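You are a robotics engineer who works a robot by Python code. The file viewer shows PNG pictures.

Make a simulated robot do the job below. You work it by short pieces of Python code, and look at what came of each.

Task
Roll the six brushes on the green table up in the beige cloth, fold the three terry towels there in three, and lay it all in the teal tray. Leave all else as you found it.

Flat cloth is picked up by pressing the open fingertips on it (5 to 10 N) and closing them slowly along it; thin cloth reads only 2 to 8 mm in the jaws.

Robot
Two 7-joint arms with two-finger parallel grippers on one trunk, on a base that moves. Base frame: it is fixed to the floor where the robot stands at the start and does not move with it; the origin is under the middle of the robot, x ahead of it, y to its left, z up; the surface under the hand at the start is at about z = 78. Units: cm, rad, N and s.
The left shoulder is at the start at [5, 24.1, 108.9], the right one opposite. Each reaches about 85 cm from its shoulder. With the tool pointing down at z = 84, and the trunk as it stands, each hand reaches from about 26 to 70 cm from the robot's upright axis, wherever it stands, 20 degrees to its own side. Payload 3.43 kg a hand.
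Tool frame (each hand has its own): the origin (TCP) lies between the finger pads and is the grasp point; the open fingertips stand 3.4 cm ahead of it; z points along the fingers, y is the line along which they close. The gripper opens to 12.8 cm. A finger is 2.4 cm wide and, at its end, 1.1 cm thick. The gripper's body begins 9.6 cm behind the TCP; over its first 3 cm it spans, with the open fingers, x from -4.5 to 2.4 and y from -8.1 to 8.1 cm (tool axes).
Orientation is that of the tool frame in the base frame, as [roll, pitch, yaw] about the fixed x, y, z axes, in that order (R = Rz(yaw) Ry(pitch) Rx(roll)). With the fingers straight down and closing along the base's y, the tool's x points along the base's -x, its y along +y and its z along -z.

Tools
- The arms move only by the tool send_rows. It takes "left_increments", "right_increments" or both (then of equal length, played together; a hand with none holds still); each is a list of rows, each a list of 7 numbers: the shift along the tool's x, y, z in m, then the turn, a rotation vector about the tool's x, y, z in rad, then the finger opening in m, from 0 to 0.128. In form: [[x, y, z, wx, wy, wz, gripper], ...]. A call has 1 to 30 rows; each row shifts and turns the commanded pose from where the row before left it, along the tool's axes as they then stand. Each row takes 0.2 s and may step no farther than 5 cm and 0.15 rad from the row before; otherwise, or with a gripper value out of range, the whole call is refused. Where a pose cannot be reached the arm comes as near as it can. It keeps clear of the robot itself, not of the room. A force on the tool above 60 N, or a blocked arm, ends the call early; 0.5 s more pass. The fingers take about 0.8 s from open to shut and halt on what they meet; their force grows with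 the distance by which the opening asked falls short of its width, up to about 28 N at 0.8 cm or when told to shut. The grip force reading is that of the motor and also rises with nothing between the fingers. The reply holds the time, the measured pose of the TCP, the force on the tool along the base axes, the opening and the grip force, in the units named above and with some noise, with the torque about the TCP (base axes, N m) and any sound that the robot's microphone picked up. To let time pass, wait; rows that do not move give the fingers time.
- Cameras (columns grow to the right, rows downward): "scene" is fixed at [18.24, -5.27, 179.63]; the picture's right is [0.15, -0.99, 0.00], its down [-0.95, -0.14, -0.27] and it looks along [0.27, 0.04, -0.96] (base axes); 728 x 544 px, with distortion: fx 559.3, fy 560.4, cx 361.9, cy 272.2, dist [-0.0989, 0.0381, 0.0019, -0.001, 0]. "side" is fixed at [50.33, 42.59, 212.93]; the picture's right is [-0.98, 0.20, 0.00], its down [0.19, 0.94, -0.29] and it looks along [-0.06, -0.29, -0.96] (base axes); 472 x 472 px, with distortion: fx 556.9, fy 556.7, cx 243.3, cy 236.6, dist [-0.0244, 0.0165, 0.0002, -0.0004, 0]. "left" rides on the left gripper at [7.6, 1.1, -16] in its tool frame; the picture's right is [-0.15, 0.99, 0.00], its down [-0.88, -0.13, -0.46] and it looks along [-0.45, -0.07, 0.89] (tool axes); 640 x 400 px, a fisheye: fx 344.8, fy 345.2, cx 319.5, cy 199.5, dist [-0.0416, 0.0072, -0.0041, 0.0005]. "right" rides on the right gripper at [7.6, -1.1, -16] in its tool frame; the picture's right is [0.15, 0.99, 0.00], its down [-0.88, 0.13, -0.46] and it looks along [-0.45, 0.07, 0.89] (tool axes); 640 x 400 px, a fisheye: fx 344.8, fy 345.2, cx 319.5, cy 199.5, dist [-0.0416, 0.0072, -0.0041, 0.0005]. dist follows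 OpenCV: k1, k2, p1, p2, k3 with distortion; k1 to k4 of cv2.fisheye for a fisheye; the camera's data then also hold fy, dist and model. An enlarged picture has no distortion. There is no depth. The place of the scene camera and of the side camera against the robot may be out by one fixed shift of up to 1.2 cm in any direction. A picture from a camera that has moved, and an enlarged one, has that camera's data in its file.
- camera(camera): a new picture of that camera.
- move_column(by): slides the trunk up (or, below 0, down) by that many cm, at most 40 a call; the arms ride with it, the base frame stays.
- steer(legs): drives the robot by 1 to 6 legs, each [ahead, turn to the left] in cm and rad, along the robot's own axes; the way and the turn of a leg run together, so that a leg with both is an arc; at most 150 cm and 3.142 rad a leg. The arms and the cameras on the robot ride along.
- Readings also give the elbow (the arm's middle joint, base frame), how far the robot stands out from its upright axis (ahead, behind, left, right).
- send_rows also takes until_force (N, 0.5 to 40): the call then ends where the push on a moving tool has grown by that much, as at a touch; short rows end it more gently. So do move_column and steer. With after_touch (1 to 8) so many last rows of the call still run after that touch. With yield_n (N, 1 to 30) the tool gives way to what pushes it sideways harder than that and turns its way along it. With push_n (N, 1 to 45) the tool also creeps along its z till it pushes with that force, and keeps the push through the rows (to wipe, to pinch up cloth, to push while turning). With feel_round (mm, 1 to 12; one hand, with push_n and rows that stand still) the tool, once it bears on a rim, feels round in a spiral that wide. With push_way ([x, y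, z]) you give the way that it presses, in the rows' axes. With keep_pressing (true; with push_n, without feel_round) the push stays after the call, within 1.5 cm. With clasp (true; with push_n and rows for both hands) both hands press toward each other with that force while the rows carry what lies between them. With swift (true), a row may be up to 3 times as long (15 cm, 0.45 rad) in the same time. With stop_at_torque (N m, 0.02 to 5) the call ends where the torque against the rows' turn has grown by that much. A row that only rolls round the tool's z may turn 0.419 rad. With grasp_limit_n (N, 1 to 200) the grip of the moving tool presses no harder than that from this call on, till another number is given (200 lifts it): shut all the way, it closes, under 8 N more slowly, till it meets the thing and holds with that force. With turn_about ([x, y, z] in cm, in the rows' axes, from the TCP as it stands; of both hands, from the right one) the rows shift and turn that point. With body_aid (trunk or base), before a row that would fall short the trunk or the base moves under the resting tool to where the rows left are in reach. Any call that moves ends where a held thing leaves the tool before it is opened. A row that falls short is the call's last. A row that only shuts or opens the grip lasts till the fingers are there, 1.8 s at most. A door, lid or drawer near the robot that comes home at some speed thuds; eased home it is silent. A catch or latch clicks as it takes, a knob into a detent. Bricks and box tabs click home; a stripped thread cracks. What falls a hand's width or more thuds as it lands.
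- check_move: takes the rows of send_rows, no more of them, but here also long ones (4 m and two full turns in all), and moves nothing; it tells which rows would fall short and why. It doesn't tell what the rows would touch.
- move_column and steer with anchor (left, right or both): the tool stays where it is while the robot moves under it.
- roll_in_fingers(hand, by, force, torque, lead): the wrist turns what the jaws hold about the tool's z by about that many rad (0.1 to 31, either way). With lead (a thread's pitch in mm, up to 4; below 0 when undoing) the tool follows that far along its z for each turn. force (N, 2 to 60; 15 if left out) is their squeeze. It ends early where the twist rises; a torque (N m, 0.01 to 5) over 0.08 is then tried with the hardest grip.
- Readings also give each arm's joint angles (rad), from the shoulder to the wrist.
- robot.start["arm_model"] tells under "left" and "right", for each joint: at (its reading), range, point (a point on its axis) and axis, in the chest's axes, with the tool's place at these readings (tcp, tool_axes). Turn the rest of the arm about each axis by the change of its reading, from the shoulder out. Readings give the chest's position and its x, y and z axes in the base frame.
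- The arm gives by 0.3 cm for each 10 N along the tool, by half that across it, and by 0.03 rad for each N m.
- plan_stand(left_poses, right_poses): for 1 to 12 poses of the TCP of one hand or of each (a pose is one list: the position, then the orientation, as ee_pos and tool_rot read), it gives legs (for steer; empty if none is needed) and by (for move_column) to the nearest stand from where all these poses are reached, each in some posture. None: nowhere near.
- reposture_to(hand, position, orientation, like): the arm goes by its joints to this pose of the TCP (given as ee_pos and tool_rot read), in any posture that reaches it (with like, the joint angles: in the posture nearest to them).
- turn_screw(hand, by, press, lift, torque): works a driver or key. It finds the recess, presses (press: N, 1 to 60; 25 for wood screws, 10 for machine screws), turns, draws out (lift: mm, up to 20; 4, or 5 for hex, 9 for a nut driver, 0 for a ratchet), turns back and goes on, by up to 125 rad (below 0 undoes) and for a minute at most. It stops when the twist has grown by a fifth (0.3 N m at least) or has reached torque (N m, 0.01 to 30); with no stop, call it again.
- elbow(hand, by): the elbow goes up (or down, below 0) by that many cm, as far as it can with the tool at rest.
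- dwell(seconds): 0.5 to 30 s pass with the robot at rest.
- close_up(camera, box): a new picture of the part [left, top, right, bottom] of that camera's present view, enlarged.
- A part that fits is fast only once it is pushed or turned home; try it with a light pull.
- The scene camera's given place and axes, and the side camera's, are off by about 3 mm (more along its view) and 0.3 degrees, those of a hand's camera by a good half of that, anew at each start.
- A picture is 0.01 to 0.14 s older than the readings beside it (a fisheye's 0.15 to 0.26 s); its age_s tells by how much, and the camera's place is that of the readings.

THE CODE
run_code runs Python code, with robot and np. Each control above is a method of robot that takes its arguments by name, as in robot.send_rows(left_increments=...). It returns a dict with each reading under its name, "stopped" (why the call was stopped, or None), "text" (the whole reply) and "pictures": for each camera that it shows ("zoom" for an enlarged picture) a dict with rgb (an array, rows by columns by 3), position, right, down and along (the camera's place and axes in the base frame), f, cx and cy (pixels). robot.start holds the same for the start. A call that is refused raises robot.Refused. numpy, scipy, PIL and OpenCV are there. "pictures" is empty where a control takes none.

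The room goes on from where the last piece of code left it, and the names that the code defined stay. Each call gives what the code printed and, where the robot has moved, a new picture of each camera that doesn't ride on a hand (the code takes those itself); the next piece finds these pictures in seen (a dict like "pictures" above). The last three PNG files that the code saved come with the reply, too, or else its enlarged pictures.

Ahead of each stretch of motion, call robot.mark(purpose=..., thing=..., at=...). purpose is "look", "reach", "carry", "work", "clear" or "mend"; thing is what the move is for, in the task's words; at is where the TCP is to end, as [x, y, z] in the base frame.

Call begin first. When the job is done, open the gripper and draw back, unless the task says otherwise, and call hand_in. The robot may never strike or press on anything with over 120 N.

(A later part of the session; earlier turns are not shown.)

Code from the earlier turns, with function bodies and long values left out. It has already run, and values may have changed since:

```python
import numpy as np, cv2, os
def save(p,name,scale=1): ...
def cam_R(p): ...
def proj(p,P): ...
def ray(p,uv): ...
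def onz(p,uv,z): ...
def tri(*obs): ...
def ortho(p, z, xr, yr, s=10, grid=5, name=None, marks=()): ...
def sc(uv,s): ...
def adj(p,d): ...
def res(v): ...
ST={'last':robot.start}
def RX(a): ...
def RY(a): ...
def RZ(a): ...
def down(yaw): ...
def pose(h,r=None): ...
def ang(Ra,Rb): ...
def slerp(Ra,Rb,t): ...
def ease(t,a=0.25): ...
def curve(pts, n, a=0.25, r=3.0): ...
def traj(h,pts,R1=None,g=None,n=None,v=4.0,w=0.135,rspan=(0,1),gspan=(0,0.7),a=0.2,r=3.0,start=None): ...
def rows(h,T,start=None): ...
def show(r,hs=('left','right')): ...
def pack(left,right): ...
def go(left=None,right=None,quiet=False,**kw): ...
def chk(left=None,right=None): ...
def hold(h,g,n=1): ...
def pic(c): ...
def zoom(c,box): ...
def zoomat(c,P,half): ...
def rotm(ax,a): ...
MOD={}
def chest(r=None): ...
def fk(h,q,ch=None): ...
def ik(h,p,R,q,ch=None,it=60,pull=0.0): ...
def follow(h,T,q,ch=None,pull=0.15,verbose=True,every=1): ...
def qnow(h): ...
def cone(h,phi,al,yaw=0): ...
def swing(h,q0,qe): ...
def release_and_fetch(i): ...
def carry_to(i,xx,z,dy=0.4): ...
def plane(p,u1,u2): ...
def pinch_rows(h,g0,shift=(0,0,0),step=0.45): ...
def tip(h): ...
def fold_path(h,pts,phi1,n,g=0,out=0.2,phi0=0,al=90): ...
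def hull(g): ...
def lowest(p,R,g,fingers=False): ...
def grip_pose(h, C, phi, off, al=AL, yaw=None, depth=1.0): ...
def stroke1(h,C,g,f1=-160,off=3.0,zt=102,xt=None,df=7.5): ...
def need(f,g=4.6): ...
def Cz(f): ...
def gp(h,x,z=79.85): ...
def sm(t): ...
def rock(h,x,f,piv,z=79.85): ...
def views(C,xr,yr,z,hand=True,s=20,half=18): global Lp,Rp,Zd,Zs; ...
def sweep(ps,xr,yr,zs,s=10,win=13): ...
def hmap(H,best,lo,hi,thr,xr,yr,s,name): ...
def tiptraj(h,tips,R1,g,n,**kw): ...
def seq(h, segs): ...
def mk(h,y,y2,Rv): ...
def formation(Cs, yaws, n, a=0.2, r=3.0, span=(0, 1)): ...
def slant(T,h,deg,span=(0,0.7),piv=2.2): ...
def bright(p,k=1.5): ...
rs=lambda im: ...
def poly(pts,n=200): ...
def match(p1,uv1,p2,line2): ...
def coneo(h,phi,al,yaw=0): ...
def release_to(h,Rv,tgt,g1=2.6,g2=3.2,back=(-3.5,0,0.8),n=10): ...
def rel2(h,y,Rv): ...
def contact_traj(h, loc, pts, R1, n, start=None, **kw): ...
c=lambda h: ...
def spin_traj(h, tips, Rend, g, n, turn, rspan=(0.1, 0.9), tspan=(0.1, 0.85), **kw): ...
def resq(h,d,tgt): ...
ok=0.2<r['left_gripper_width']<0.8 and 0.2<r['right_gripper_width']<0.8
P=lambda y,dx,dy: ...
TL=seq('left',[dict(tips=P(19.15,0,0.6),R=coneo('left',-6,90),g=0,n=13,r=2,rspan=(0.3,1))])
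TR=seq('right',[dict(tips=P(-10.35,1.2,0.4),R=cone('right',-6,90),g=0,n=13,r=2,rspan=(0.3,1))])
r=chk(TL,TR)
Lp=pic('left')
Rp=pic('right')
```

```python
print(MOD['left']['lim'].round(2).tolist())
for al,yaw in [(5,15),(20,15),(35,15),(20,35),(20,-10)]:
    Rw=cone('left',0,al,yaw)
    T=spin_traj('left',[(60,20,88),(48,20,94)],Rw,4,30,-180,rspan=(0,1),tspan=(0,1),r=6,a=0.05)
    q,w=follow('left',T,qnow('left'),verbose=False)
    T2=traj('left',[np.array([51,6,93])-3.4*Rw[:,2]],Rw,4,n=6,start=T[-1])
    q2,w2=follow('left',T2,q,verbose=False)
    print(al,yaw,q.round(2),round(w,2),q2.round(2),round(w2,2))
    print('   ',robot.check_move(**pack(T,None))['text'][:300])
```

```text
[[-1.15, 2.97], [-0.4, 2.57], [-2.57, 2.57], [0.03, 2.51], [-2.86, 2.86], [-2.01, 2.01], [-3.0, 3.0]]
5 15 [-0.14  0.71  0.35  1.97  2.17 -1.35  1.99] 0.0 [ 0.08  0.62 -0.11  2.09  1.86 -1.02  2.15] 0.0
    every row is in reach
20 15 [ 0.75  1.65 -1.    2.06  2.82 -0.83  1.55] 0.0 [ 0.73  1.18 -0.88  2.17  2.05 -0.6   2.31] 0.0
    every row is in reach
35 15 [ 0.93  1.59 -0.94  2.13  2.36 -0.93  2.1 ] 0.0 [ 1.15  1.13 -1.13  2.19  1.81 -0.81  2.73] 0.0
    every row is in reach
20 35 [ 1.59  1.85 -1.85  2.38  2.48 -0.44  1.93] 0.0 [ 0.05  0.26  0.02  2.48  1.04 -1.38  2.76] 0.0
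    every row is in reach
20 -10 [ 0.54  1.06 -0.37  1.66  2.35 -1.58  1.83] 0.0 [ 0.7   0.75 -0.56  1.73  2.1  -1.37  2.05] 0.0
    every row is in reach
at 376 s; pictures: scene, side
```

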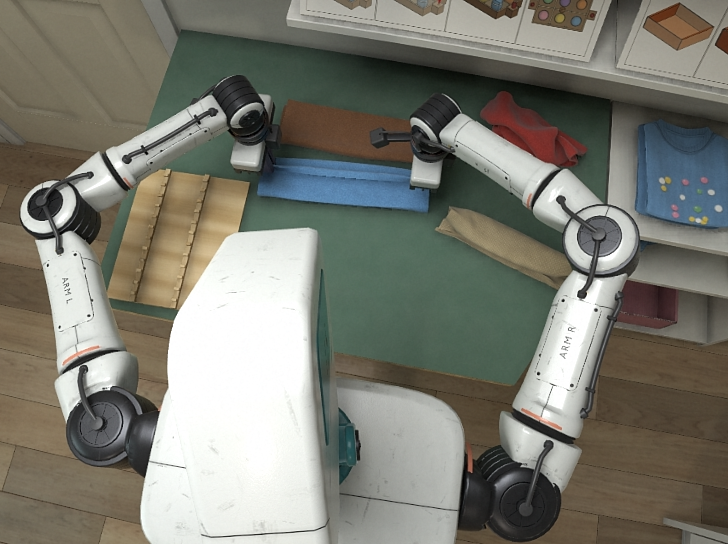

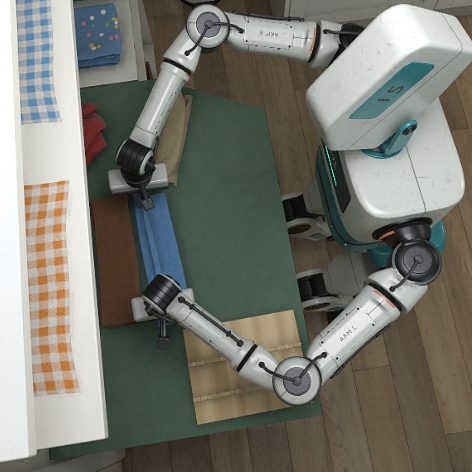

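```python
def rel3(h,Rv):
    p,R=pose(h); sgn=-1 if R[0,1]>0 else 1; loc=np.array([0,sgn*0.75,3.4]); c0=p+R@loc; T=[]
    for k,g in enumerate((1.4,2.5,3.5,4.3)):
        Rk=slerp(R,Rv,(k+1)/4); T.append((c0-Rk@np.array([0,sgn*(g/2+0.55),3.4])+(0,0,0.03*k),Rk,g))
    T+=traj(h,[T[-1][0]+(0.7,0,0.9),T[-1][0]+(0.5,0,3.0)],None,4.3,n=3,start=T[-1],r=0.5,a=0.05)
    return T
def cont(h,T,tips,R,g,n,**kw):
    p,R0,g0=T[-1]; T2=traj(h,tips,R,g,n=n,start=(p+3.4*R0[:,2],R0,g0),**kw)
    return T+[(q-3.4*Rq[:,2],Rq,gg) for q,Rq,gg in T2]
TL=rel3('left',coneo('left',-16,90)); TR=rel3('right',cone('right',-16,90))
TL=cont('left',TL,[(62,21,89),(50,19,95)],coneo('left',0,30,10),4.0,16,rspan=(0.15,1),r=5)
TR=cont('right',TR,[(66,-18,88),(68,-34,89),(73,-44,87.5)],cone('right',-35,70),3.0,16,r=5)
follow('left',TL,qnow('left'),every=4); follow('right',TR,qnow('right'),every=3)
r=chk(TL,TR)
```

```text
0 [64.7 19.8 83.2] [ 1.49  0.64 -1.54  1.49  1.39 -1.46 -0.7 ] err 0.00 0.000 margin 0.55 elb [ 40.  41. 107.] wr [ 61.  20. 107.]
4 [66.2 19.8 84.6] [ 1.5   0.67 -1.53  1.57  1.29 -1.39 -0.65] err 0.00 0.000 margin 0.62 elb [ 39.  42. 108.] wr [ 60.  20. 107.]
8 [65.4 19.9 87.5] [ 1.57  0.7  -1.54  1.61  1.35 -1.43 -0.64] err 0.00 0.000 margin 0.58 elb [ 39.  42. 109.] wr [ 59.  20. 110.]
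12 [61.2 21.4 91.7] [ 1.58  0.92 -1.44  1.76  1.58 -1.37 -0.69] err 0.00 0.000 margin 0.64 elb [ 34.  48. 110.] wr [ 55.  27. 114.]
16 [55.7 22.  94.5] [ 1.37  1.19 -1.2   1.88  1.91 -1.23 -0.83] err 0.00 0.000 margin 0.63 elb [ 27.  52. 107.] wr [ 51.  35. 113.]
20 [50.4 21.9 96.4] [ 0.95  1.41 -0.89  1.97  2.33 -1.06 -1.07] err 0.00 0.000 margin 0.54 elb [ 20.  54. 107.] wr [ 47.  41. 109.]
22 [49.5 21.9 96.7] [ 0.76  1.44 -0.73  1.99  2.4  -1.04 -1.12] err 0.00 0.000 margin 0.47 elb [ 19.  55. 107.] wr [ 46.  42. 109.]
0 [ 65.8 -10.   83.2] [ 1.71  0.34 -1.89  1.33 -1.5   1.26 -0.58] err 0.00 0.000 margin 0.67 elb [ 44. -33. 113.] wr [ 62. -10. 107.]
3 [ 66.7 -10.   83.8] [ 1.63  0.4  -1.75  1.44 -1.75  1.29 -0.49] err 0.00 0.000 margin 0.72 elb [ 43. -34. 111.] wr [ 60. -10. 106.]
6 [ 67.2 -10.   86.8] [ 1.66  0.4  -1.71  1.42 -1.71  1.34 -0.52] err 0.00 0.000 margin 0.67 elb [ 43. -34. 112.] wr [ 61. -10. 109.]
9 [ 66.2 -13.6  88.7] [ 1.69  0.55 -1.68  1.57 -1.72  1.32 -0.54] err 0.00 0.000 margin 0.68 elb [ 41. -39. 112.] wr [ 59. -14. 111.]
12 [ 65.2 -21.8  91.3] [ 1.67  0.86 -1.59  1.74 -1.72  1.27 -0.7 ] err 0.00 0.000 margin 0.74 elb [ 36. -46. 112.] wr [ 56. -25. 113.]
15 [ 66.  -30.5  91.7] [ 1.56  1.09 -1.47  1.7  -1.66  1.17 -1.01] err 0.00 0.000 margin 0.81 elb [ 30. -51. 109.] wr [ 56. -35. 112.]
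18 [ 68.3 -38.9  91.2] [ 1.43  1.19 -1.35  1.48 -1.49  1.07 -1.4 ] err 0.00 0.000 margin 0.94 elb [ 27. -52. 108.] wr [ 57. -45. 111.]
21 [ 71.  -44.8  90.2] [ 1.34  1.14 -1.25  1.19 -1.32  1.06 -1.74] err 0.00 0.000 margin 0.95 elb [ 28. -52. 107.] wr [ 58. -53. 108.]
22 [ 71.2 -45.2  90.1] [ 1.33  1.13 -1.23  1.16 -1.31  1.06 -1.77] err 0.00 0.000 margin 0.94 elb [ 28. -51. 106.] wr [ 58. -53. 108.]
every row is in reach
at 376 s; pictures: scene, side
```

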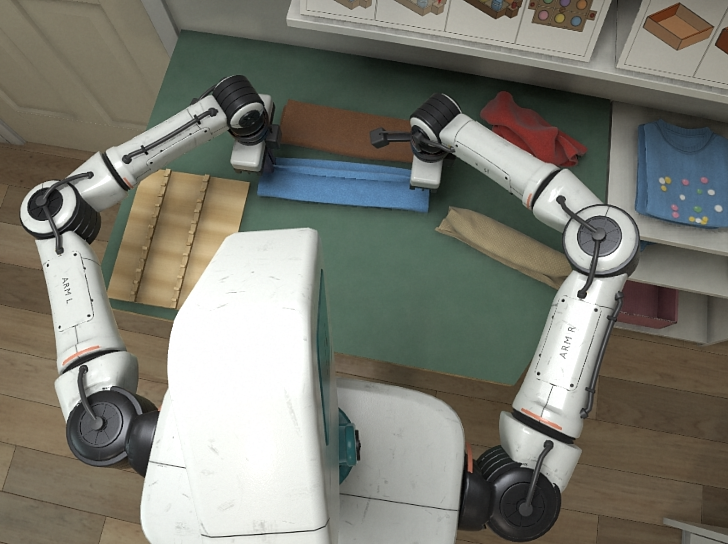

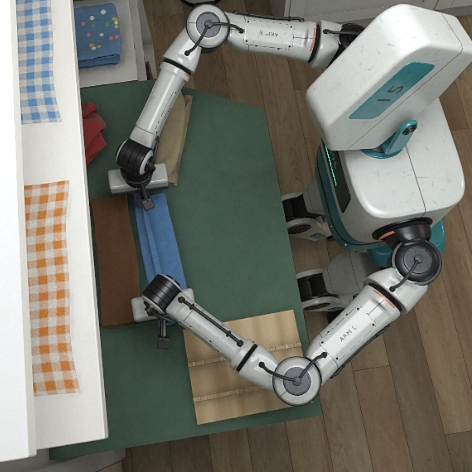

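```python
robot.mark(purpose='reach',thing='red towel (corner)',at=[76,-44,84])
go(TL,TR)
Rp=pic('right'); Zr=zoomat('right',(79,-40,80),9); Zs=zoomat('scene',(79,-40,80),7)
save(bright(Zr,1.5),'zr.png',1.4); save(bright(Zs,1.4),'zs.png',1.4); save(zoomat('scene',(68,4,79),21),'z1.png',1.3)
```

```text
t 380.8 stopped None
  left [49.42, 22.0, 96.63] [3.136, 1.047, 1.737] F [-0.9, 0.3, 2.6] w 3.95 gf 0.0 q [1.161, 1.477, -1.166, 1.984, 2.463, -1.007, -1.182] elb [18.6, 54.8, 108.1]
  right [71.28, -45.2, 89.9] [2.499, -0.288, 1.777] F [0.8, 5.5, 1.0] w 3.08 gf 0.0 q [1.777, 1.127, -1.943, 1.154, -0.949, 0.881, -1.878] elb [28.8, -51.3, 111.7]
  NOTE ["left joints allow a turn about the tool's z of: [1.745, -4.189]", "right joints allow a turn about the tool's z of: [5.061, -1.047]"]
at 381 s; pictures: scene, side, zr.png, zs.png, z1.png
```

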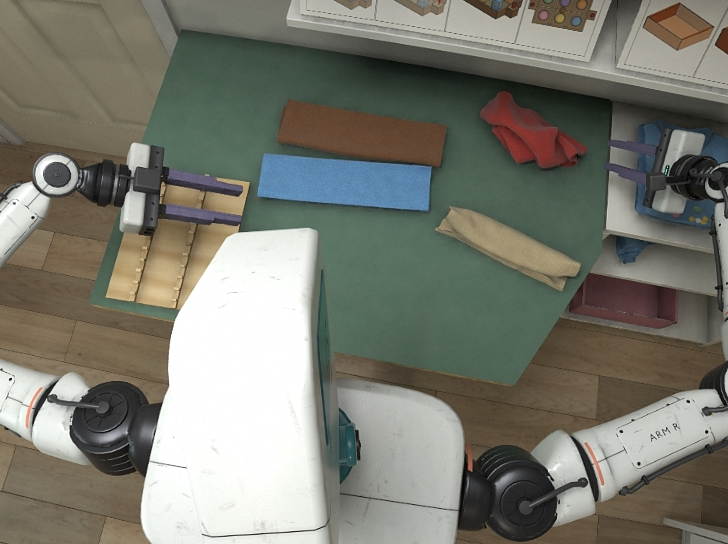

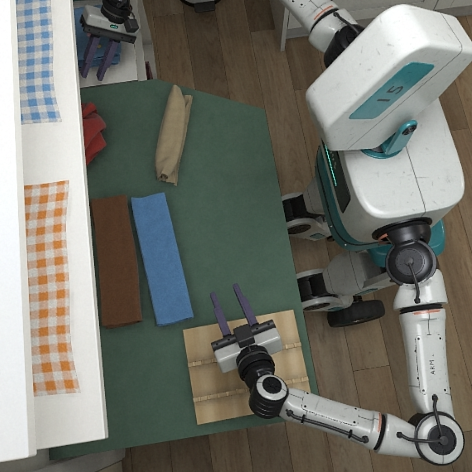

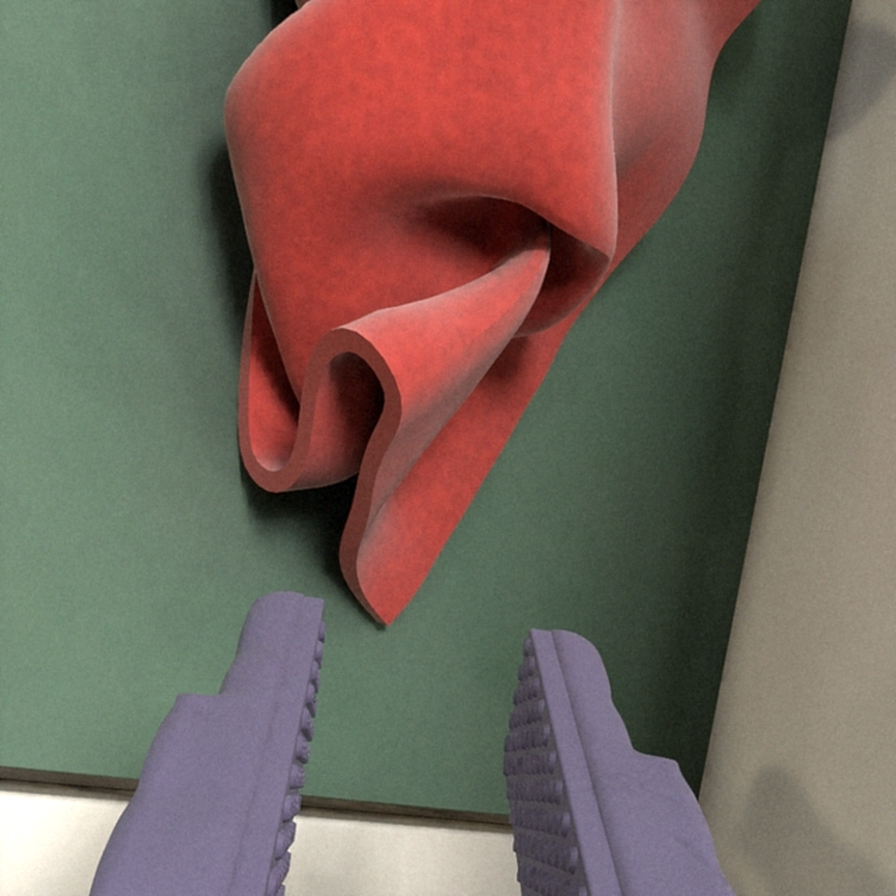

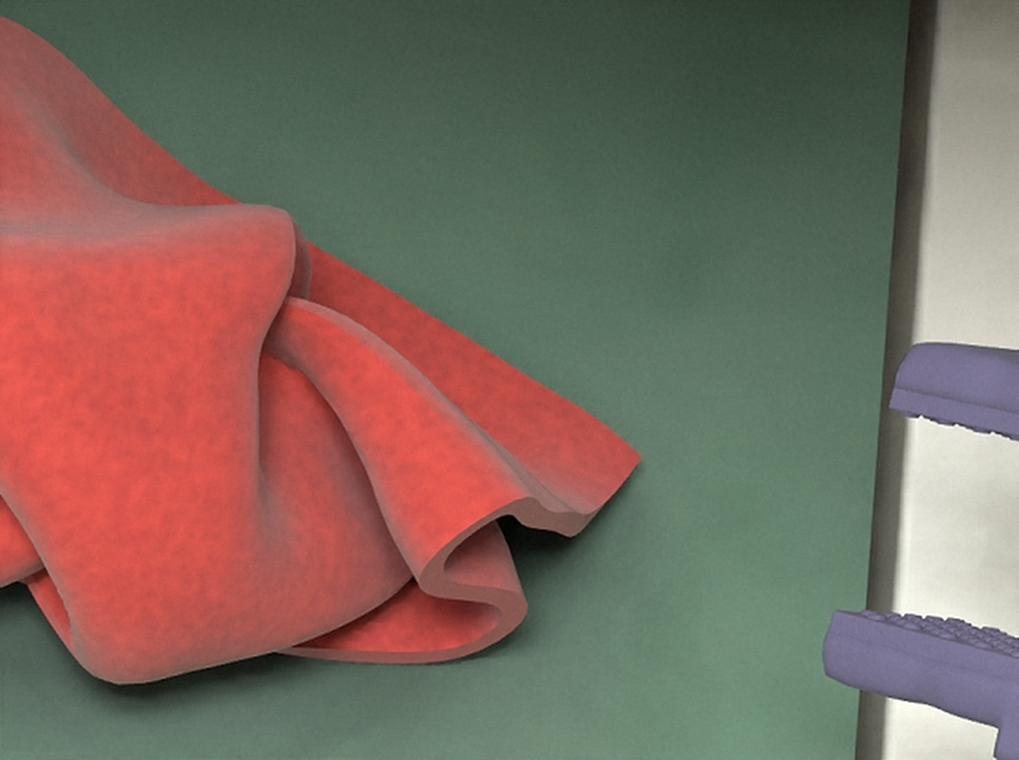

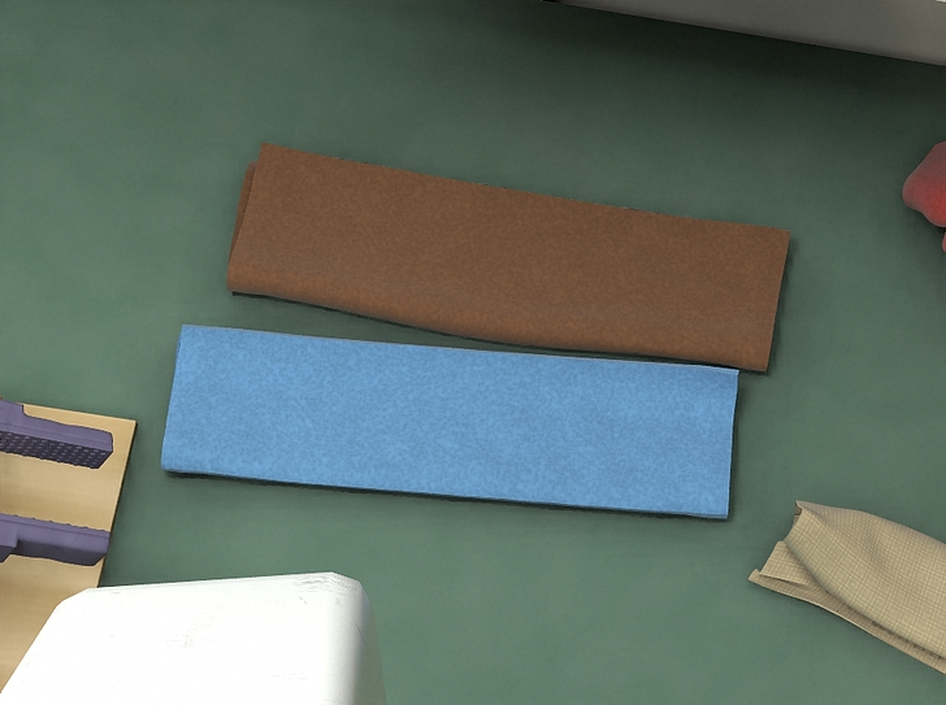

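```python
print('tip',tri((Zr,sc((387,623),1.4)),(Zs,sc((640,457),1.4))))
l1=[sc(uv,1.4) for uv in [(640,457),(610,490),(586,515),(562,512),(545,501),(520,497),(480,518),(440,548),(418,582)]]
for uv in [(368,600),(356,565),(367,510),(385,455),(401,405),(380,355)]: print('E1',uv,match(Zr,sc(uv,1.4),Zs,l1))
l2=[sc(uv,1.4) for uv in [(640,457),(590,412),(520,365),(420,308),(312,245)]]
for uv in [(420,578),(460,520),(510,430),(560,345)]: print('E2',uv,match(Zr,sc(uv,1.4),Zs,l2))
print('S low',tri((Zr,sc((272,490),1.4)),(Zs,sc((526,610),1.4))))
```

```text
tip (array([ 79.03, -42.88,  78.38]), array([0.05, 0.05]))
E1 (368, 600) (array([ 78.34, -42.44,  78.52]), np.float64(0.01))
E1 (356, 565) (array([ 77.3 , -41.74,  79.33]), np.float64(0.01))
E1 (367, 510) (array([ 75.77, -40.78,  81.64]), np.float64(0.01))
E1 (385, 455) (array([ 74.5 , -39.99,  83.78]), np.float64(0.01))
E1 (401, 405) (array([ 73.54, -39.41,  85.4 ]), np.float64(0.0))
E1 (380, 355) (array([ 74.24, -38.24,  83.59]), np.float64(0.0))
E2 (420, 578) (array([ 79.99, -41.69,  78.27]), np.float64(0.0))
E2 (460, 520) (array([ 83.64, -39.68,  75.02]), np.float64(0.0))
E2 (510, 430) (array([ 83.38, -37.33,  76.87]), np.float64(0.05))
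E2 (560, 345) (array([ 80.88, -36.1 ,  80.95]), np.float64(0.22))
S low (array([ 74.87, -40.53,  79.54]), array([0.1, 0.1]))
at 381 s; pictures: none, as the robot has not moved
```

```python
print([onz(Zs,sc(uv,1.4),78.4).round(1) for uv in [(590,412),(420,308)]])
RE=RZ(-15)@RY(-34)@down(0); cd=RZ(-15)@np.array([0,1,0]); print(RE.round(2))
tE=np.array([79.75,-41.8,79.05]); zE=RE[:,2]
TR=seq('right',[dict(tips=[tE-6*zE,tE-1.5*zE],R=RE,g=3.3,n=16,rspan=(0,0.9),r=3,a=0.15)])
print(max(ang(TR[i][1],TR[i+1][1]) for i in range(15)))
follow('right',TR,qnow('right'),every=3)
r=chk(right=TR)
if r['text'].startswith('every'):
    go(right=TR)
    Zr=zoomat('right',(79,-41.5,79),6); im=bright(Zr,1.5).copy()
    for sy in (-1,1):
        pts=[proj(Zr,tE+RE@np.array([sx*1.2,sy*yy,0])) for sx,yy in [(-1,1.65),(1,1.65),(1,2.75),(-1,2.75)]]
        cv2.polylines(im,[np.array(pts).astype(np.int32)],True,(255,255,0),1)
    cv2.circle(im,tuple(int(v) for v in proj(Zr,np.array([79.03,-42.88,78.38]))),4,(0,255,255),1)
    save(im,'zr.png',1.3)
```

```text
[array([ 79.7, -41.9,  78.4]), array([ 81.4, -38.8,  78.4])]
[[-0.8   0.26  0.54]
 [ 0.21  0.97 -0.14]
 [-0.56  0.   -0.83]]
0.11656725225010343
0 [ 71.4 -45.1  89.8] [ 1.63  1.14 -1.71  1.15 -1.09  0.94 -1.84] err 0.00 0.000 margin 0.85 elb [ 29. -51. 110.] wr [ 59. -53. 108.]
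3 [ 72.6 -43.7  88.9] [ 1.49  1.06 -1.46  1.15 -1.39  1.04 -1.94] err 0.00 0.000 margin 0.97 elb [ 31. -50. 108.] wr [ 61. -50. 109.]
6 [ 74.  -42.2  87.7] [ 1.47  0.98 -1.44  1.17 -1.61  1.07 -2.08] err 0.00 0.000 margin 0.93 elb [ 33. -49. 108.] wr [ 63. -45. 108.]
9 [ 75.3 -41.2  86.1] [ 1.49  0.92 -1.52  1.2  -1.78  1.05 -2.21] err 0.00 0.000 margin 0.79 elb [ 34. -47. 108.] wr [ 64. -41. 107.]
12 [ 76.4 -41.   84.2] [ 1.51  0.87 -1.65  1.23 -1.95  0.98 -2.33] err 0.00 0.000 margin 0.67 elb [ 35. -47. 108.] wr [ 64. -38. 104.]
15 [ 77.1 -41.1  83.1] [ 1.51  0.85 -1.7   1.2  -1.96  0.94 -2.36] err 0.00 0.000 margin 0.64 elb [ 36. -46. 108.] wr [ 64. -38. 103.]
every row is in reach
t 384.5 stopped None
  right [77.1, -41.05, 83.1] [3.136, 0.593, 2.88] F [0.1, 4.1, 2.8] w 3.39 gf 0.1 q [1.754, 0.789, -2.136, 1.199, -1.735, 0.757, -2.299] elb [36.8, -44.9, 112.4]
  NOTE ["right joints allow a turn about the tool's z of: [5.411, -0.698]"]
at 385 s; pictures: scene, side, zr.png
```

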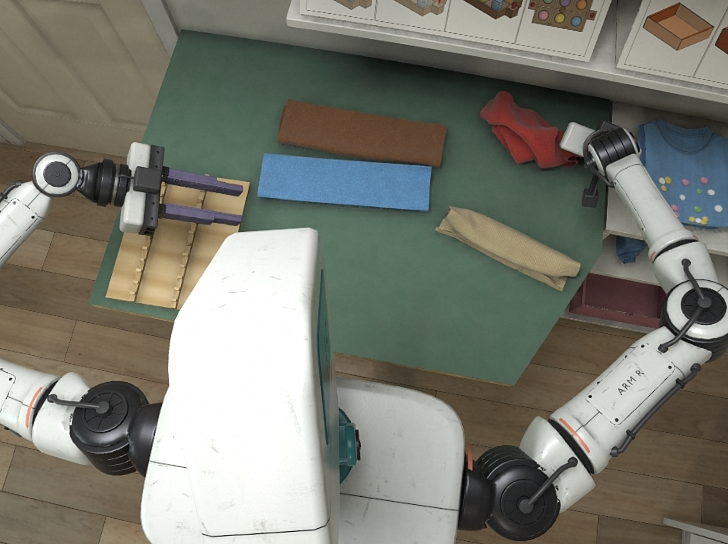

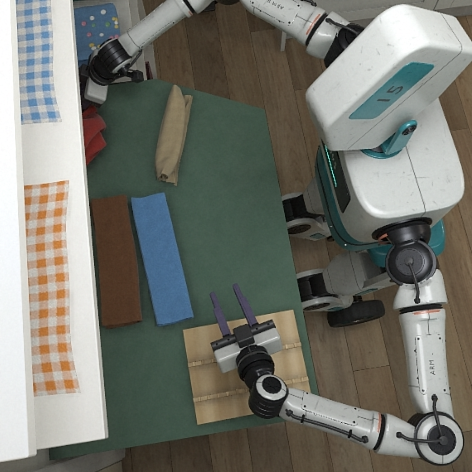

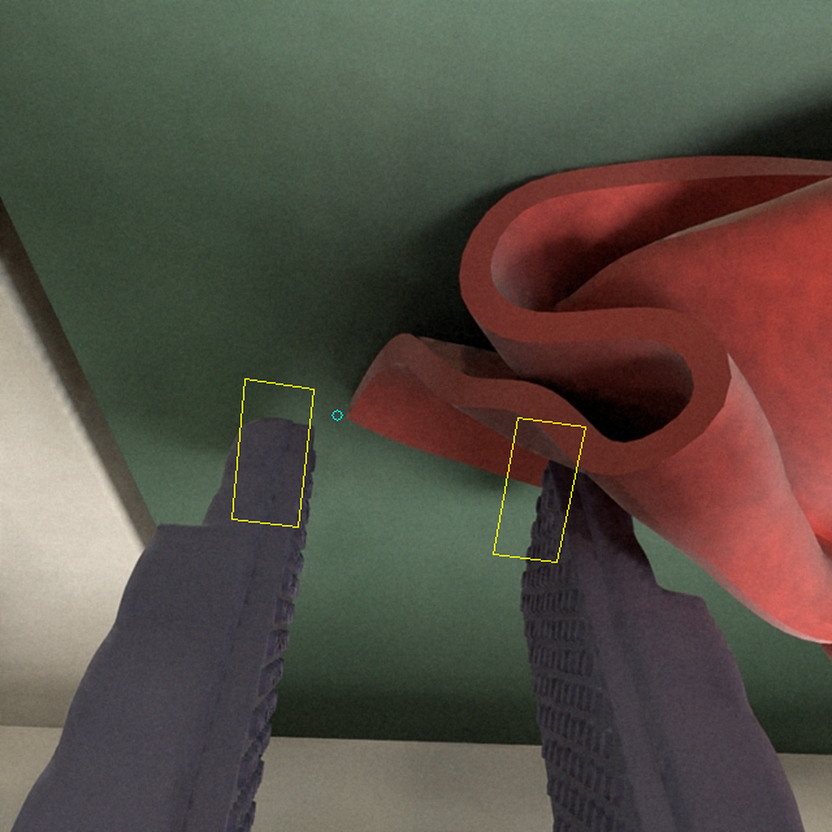

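```python
tE2=tE+0.3*cd+np.array([-0.2,0.05,0.0])
go(right=seq('right',[dict(tips=[tE2],R=RE,g=3.3,n=3)]),quiet=True)
go(right=hold('right',3.3,3),push_n=7)
go(right=pinch_rows('right',3.3,1.2*cd,step=0.5),push_n=7)
Zr=zoomat('right',(79,-41,79),6); save(bright(Zr,1.5),'zr.png',1.3)
```

```text
t 386.3 stopped None
  right [77.89, -41.03, 81.74] [-3.138, 0.597, 2.885] F [-1.0, 3.9, 4.0] w 3.39 gf 0.0 q [1.71, 0.754, -2.133, 1.141, -1.733, 0.731, -2.307] elb [37.6, -44.1, 111.6]
  NOTE ["right joints allow a turn about the tool's z of: [5.411, -0.698]"]
t 387.8 stopped None
  right [78.35, -40.04, 81.7] [-3.138, 0.599, 2.875] F [-1.1, 0.1, 6.1] w 0.49 gf 5.4 q [1.703, 0.724, -2.131, 1.126, -1.74, 0.74, -2.278] elb [38.2, -43.4, 111.5]
  NOTE ["right joints allow a turn about the tool's z of: [5.411, -0.698]"]
at 388 s; pictures: scene, side, zr.png
```

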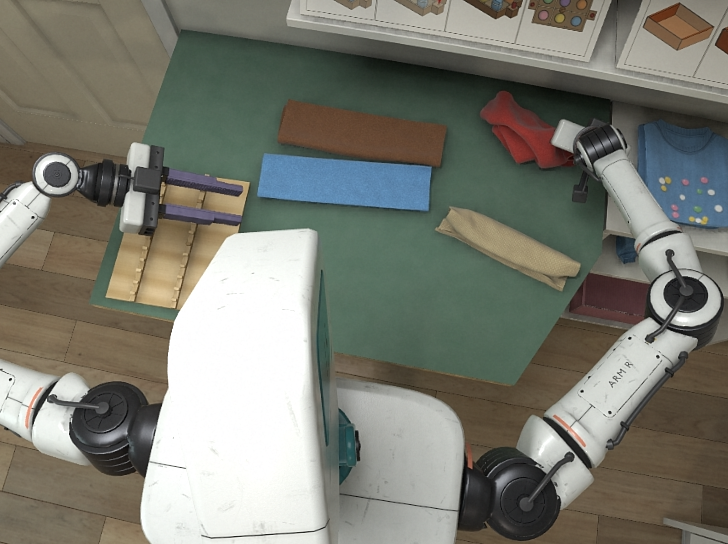

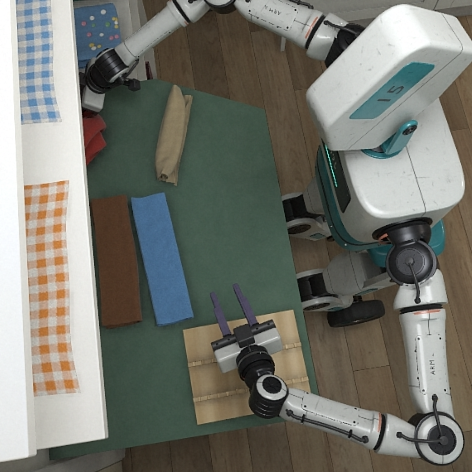

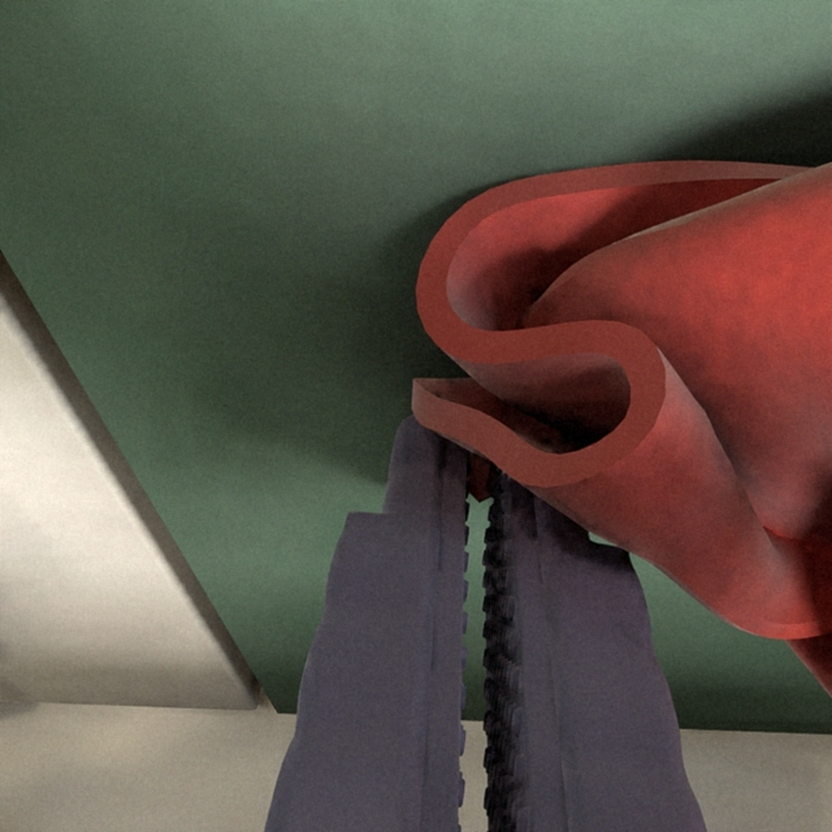

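```python
robot.mark(purpose='work',thing='red towel (let it hang from a corner)',at=[58,-32,126])
TR=seq('right',[dict(tips=[(77.5,-39.5,83.5),(69,-37,92)],R=RZ(-25)@RY(-38)@down(0),g=0,n=9,r=4)])
follow('right',TR,qnow('right'),every=2)
r=chk(right=TR)
if r['text'].startswith('every'):
    go(right=TR)
    Rp=pic('right'); save(bright(Rp,1.3),'h.png',1.5); save(zoomat('scene',(74,-35,85),16),'zs.png',1.3)
```

```text
0 [ 78.  -39.9  82.3] [ 1.6   0.78 -1.9   1.16 -1.89  0.85 -2.28] err 0.00 0.000 margin 0.67 elb [ 37. -44. 109.] wr [ 65. -36. 102.]
2 [ 75.6 -38.9  85.9] [ 1.6   0.87 -1.76  1.35 -2.02  1.02 -2.16] err 0.00 0.000 margin 0.81 elb [ 35. -46. 110.] wr [ 63. -35. 105.]
4 [ 72.4 -37.8  89.5] [ 1.65  0.95 -1.71  1.56 -2.09  1.17 -2.04] err 0.00 0.000 margin 0.78 elb [ 34. -48. 111.] wr [ 59. -33. 108.]
6 [ 69.  -36.7  92.8] [ 1.71  1.01 -1.68  1.73 -2.1   1.3  -1.93] err 0.00 0.000 margin 0.70 elb [ 32. -49. 112.] wr [ 56. -31. 112.]
8 [ 67.1 -36.1  94.7] [ 1.75  1.03 -1.68  1.82 -2.1   1.38 -1.87] err 0.00 0.000 margin 0.63 elb [ 31. -50. 112.] wr [ 54. -30. 113.]
every row is in reach
t 390.1 stopped None
  right [67.2, -36.09, 94.48] [-3.138, 0.658, 2.716] F [-1.4, 2.6, 0.8] w 0.45 gf 5.3 q [2.114, 0.96, -2.157, 1.813, -1.96, 1.176, -1.78] elb [30.9, -48.5, 118.3]
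  NOTE ["right joints allow a turn about the tool's z of: [4.887, -1.222]"]
at 390 s; pictures: scene, side, h.png, zs.png
```

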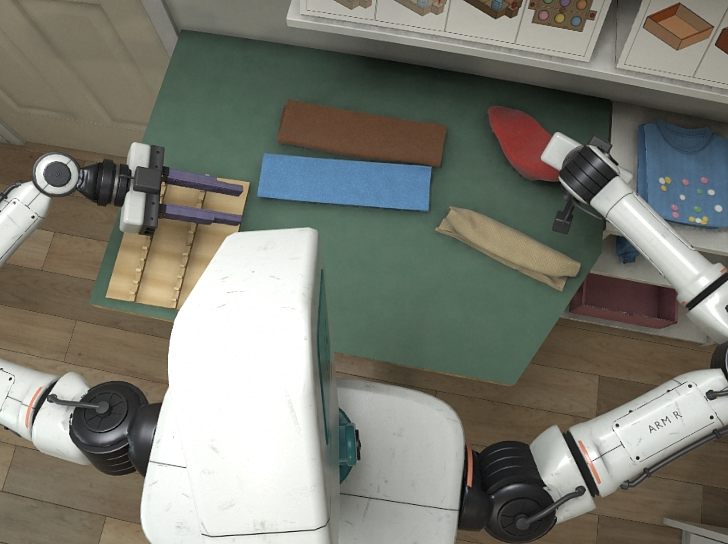

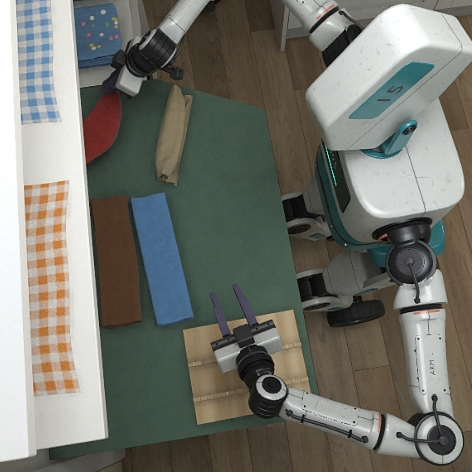

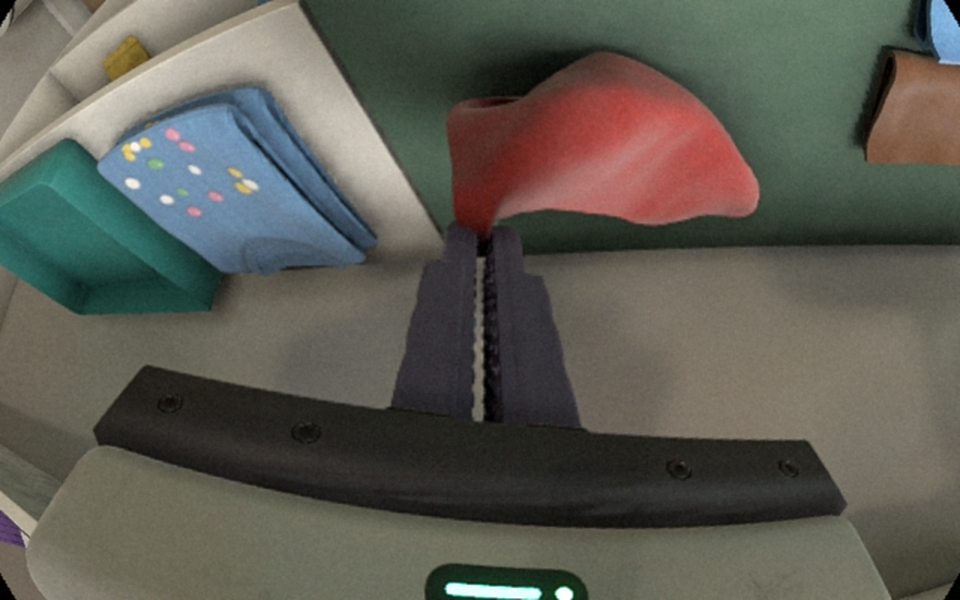

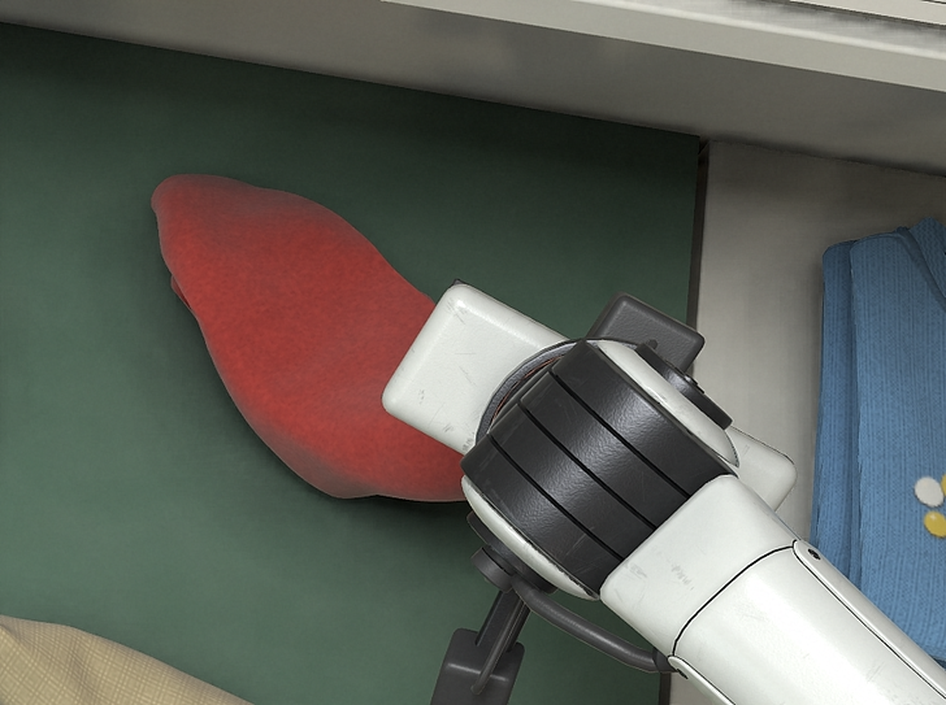

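```python
TR=seq('right',[dict(tips=[(62,-34,106),(59,-30,125)],R=RZ(-10)@RY(-38)@down(0),g=0,n=14,r=8,a=0.25)])
follow('right',TR,qnow('right'),every=3)
r=chk(right=TR)
if r['text'].startswith('every'):
    go(right=TR); ST['last']=robot.dwell(seconds=1.0)
    Zs=zoomat('scene',(58,-29,103),20); Zl=zoomat('left',(58,-30,102),22); Zd=zoomat('side',(58,-29,103),20)
    save(bright(Zs,1.2),'zs.png',1.4); save(bright(Zl,1.5),'zl.png',1.3); save(bright(Zd,1.2),'zd.png',1.8)
```

```text
0 [ 67.  -36.   94.9] [ 1.93  1.02 -1.9   1.82 -2.03  1.3  -1.84] err 0.00 0.000 margin 0.67 elb [ 31. -49. 115.] wr [ 54. -30. 114.]
3 [ 63.8 -34.8 101.2] [ 1.93  1.08 -1.67  1.92 -1.95  1.48 -1.94] err 0.00 0.000 margin 0.52 elb [ 29. -50. 115.] wr [ 50. -29. 120.]
6 [ 60.1 -33.  110.5] [ 2.15  1.06 -1.61  1.92 -1.75  1.64 -2.03] err 0.00 0.000 margin 0.37 elb [ 28. -50. 119.] wr [ 46. -29. 129.]
9 [ 58.1 -31.1 120.3] [ 2.37  0.94 -1.6   1.74 -1.57  1.75 -2.17] err 0.00 0.000 margin 0.26 elb [ 28. -48. 124.] wr [ 44. -28. 139.]
12 [ 57.  -29.7 127.2] [ 2.5   0.82 -1.61  1.54 -1.47  1.81 -2.28] err 0.00 0.000 margin 0.20 elb [ 28. -45. 127.] wr [ 43. -27. 146.]
13 [ 56.9 -29.6 127.7] [ 2.51  0.81 -1.61  1.53 -1.47  1.81 -2.29] err 0.00 0.000 margin 0.19 elb [ 28. -45. 128.] wr [ 43. -27. 146.]
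every row is in reach
t 393.2 stopped None
  right [56.86, -29.54, 127.69] [3.138, 0.658, 2.962] F [-0.5, 2.9, 0.0] w 0.45 gf 4.4 q [2.644, 0.796, -1.808, 1.522, -1.365, 1.723, -2.306] elb [25.4, -44.9, 129.4]
  NOTE ["right joints allow a turn about the tool's z of: [5.411, -0.698]"]
at 396 s; pictures: scene, side, zs.png, zl.png, zd.png
```

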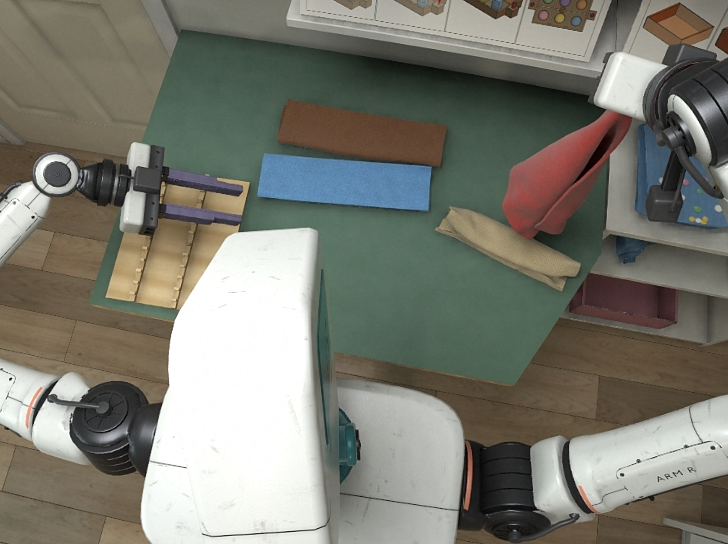

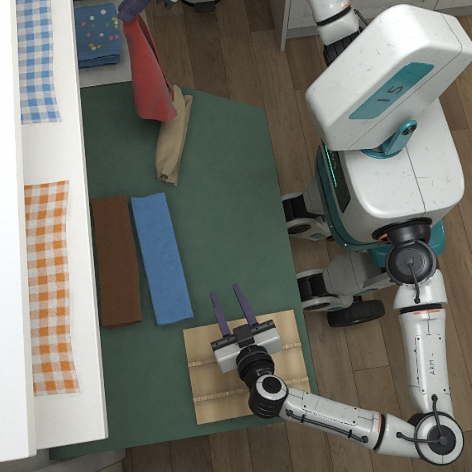

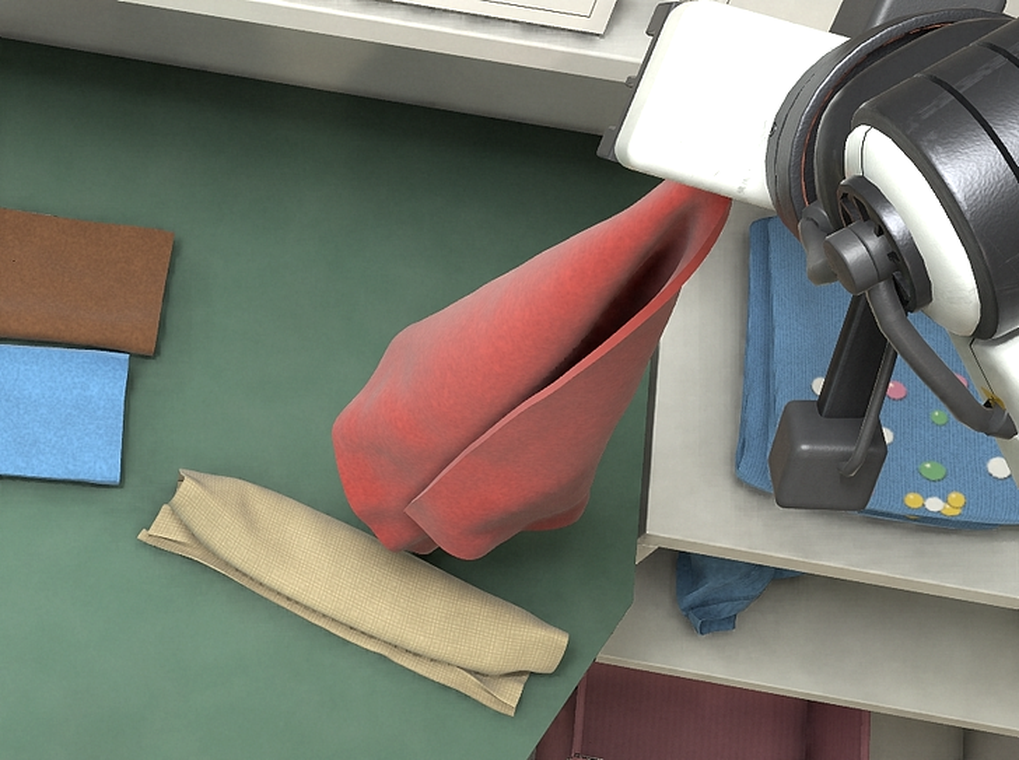

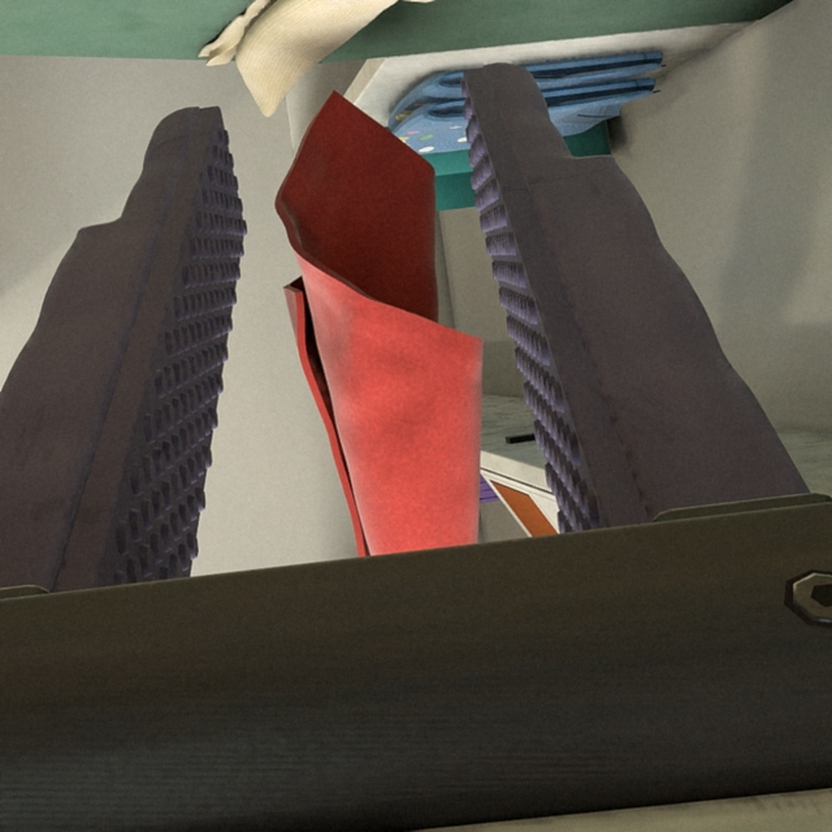

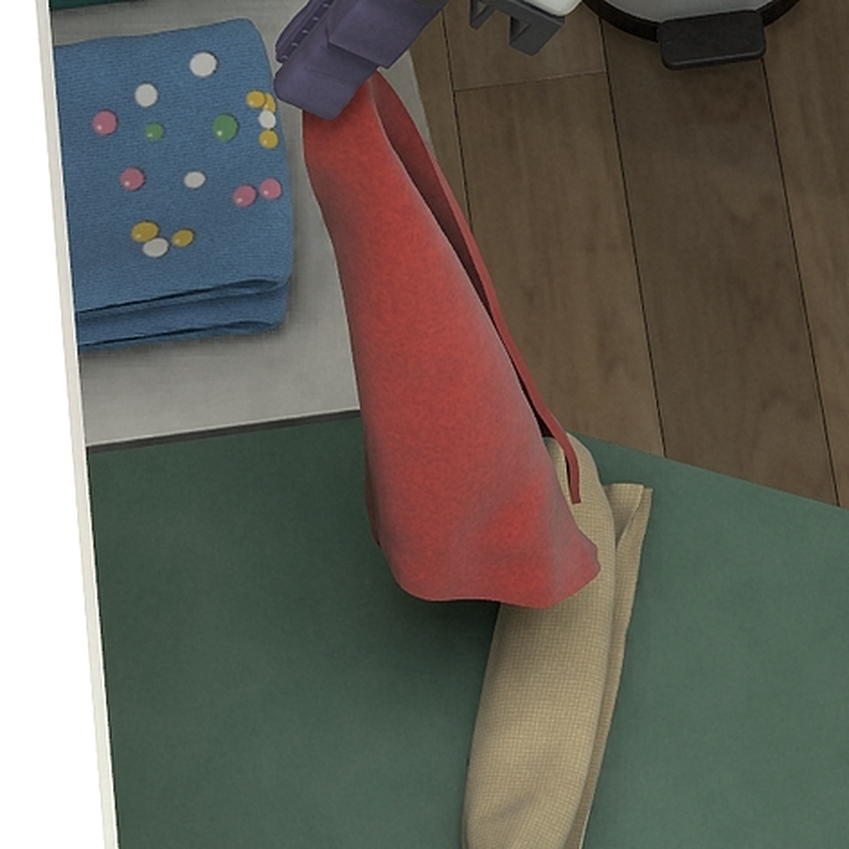

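```python
P_=tri((Zs,sc((406,511),1.4)),(Zd,sc((577,503),1.8)),(Zl,sc((288,288),1.3))); print('P',P_,np.linalg.norm(P_[0]-tip('right')))
for z in (92,94,96,98,100):
    r_=ray(Zl,sc((481,340),1.3)); X=Zl['position']+r_*(z-Zl['position'][2])/r_[2]; print(z,X.round(1),(proj(Zs,X)*1.4).round(0),(proj(Zd,X)*1.8).round(0))
print('Q',tri((Zs,sc((395,338),1.4)),(Zl,sc((481,340),1.3))),tri((Zd,sc((405,597),1.8)),(Zl,sc((481,340),1.3))),tip('right'))
Rp=pic('right'); save(bright(Rp,1.3),'h.png',1.5)
Zl2=zoomat('left',(60,-26,97),10); Zd2=zoomat('side',(60,-26,97),9); save(np.hstack([rs(bright(Zl2,1.5)),rs(bright(Zd2,1.3))]),'z1.png',1.2)
```

```text
P (array([ 52.64, -27.27,  95.71]), array([1.34, 0.84, 1.03])) 30.012327064596967
92 [-19.2 338.8  92. ] [-6466.   865.] [10874. 24966.]
94 [  2.9 239.5  94. ] [-4591.   723.] [ 4821. 10900.]
96 [ 25.1 140.3  96. ] [-2716.   581.] [2332. 5117.]
98 [47.2 41.  98. ] [-842.  439.] [ 975. 1964.]
100 [ 69.4 -58.3 100. ] [1031.  297.] [121. -20.]
Q (array([ 62.02, -24.5 ,  99.4 ]), array([0.2, 0.2])) (array([ 61.04, -22.65,  99.29]), array([0.37, 0.37])) [ 58.93251367 -29.93445391 124.93404375]
at 400 s; pictures: h.png, z1.png
```

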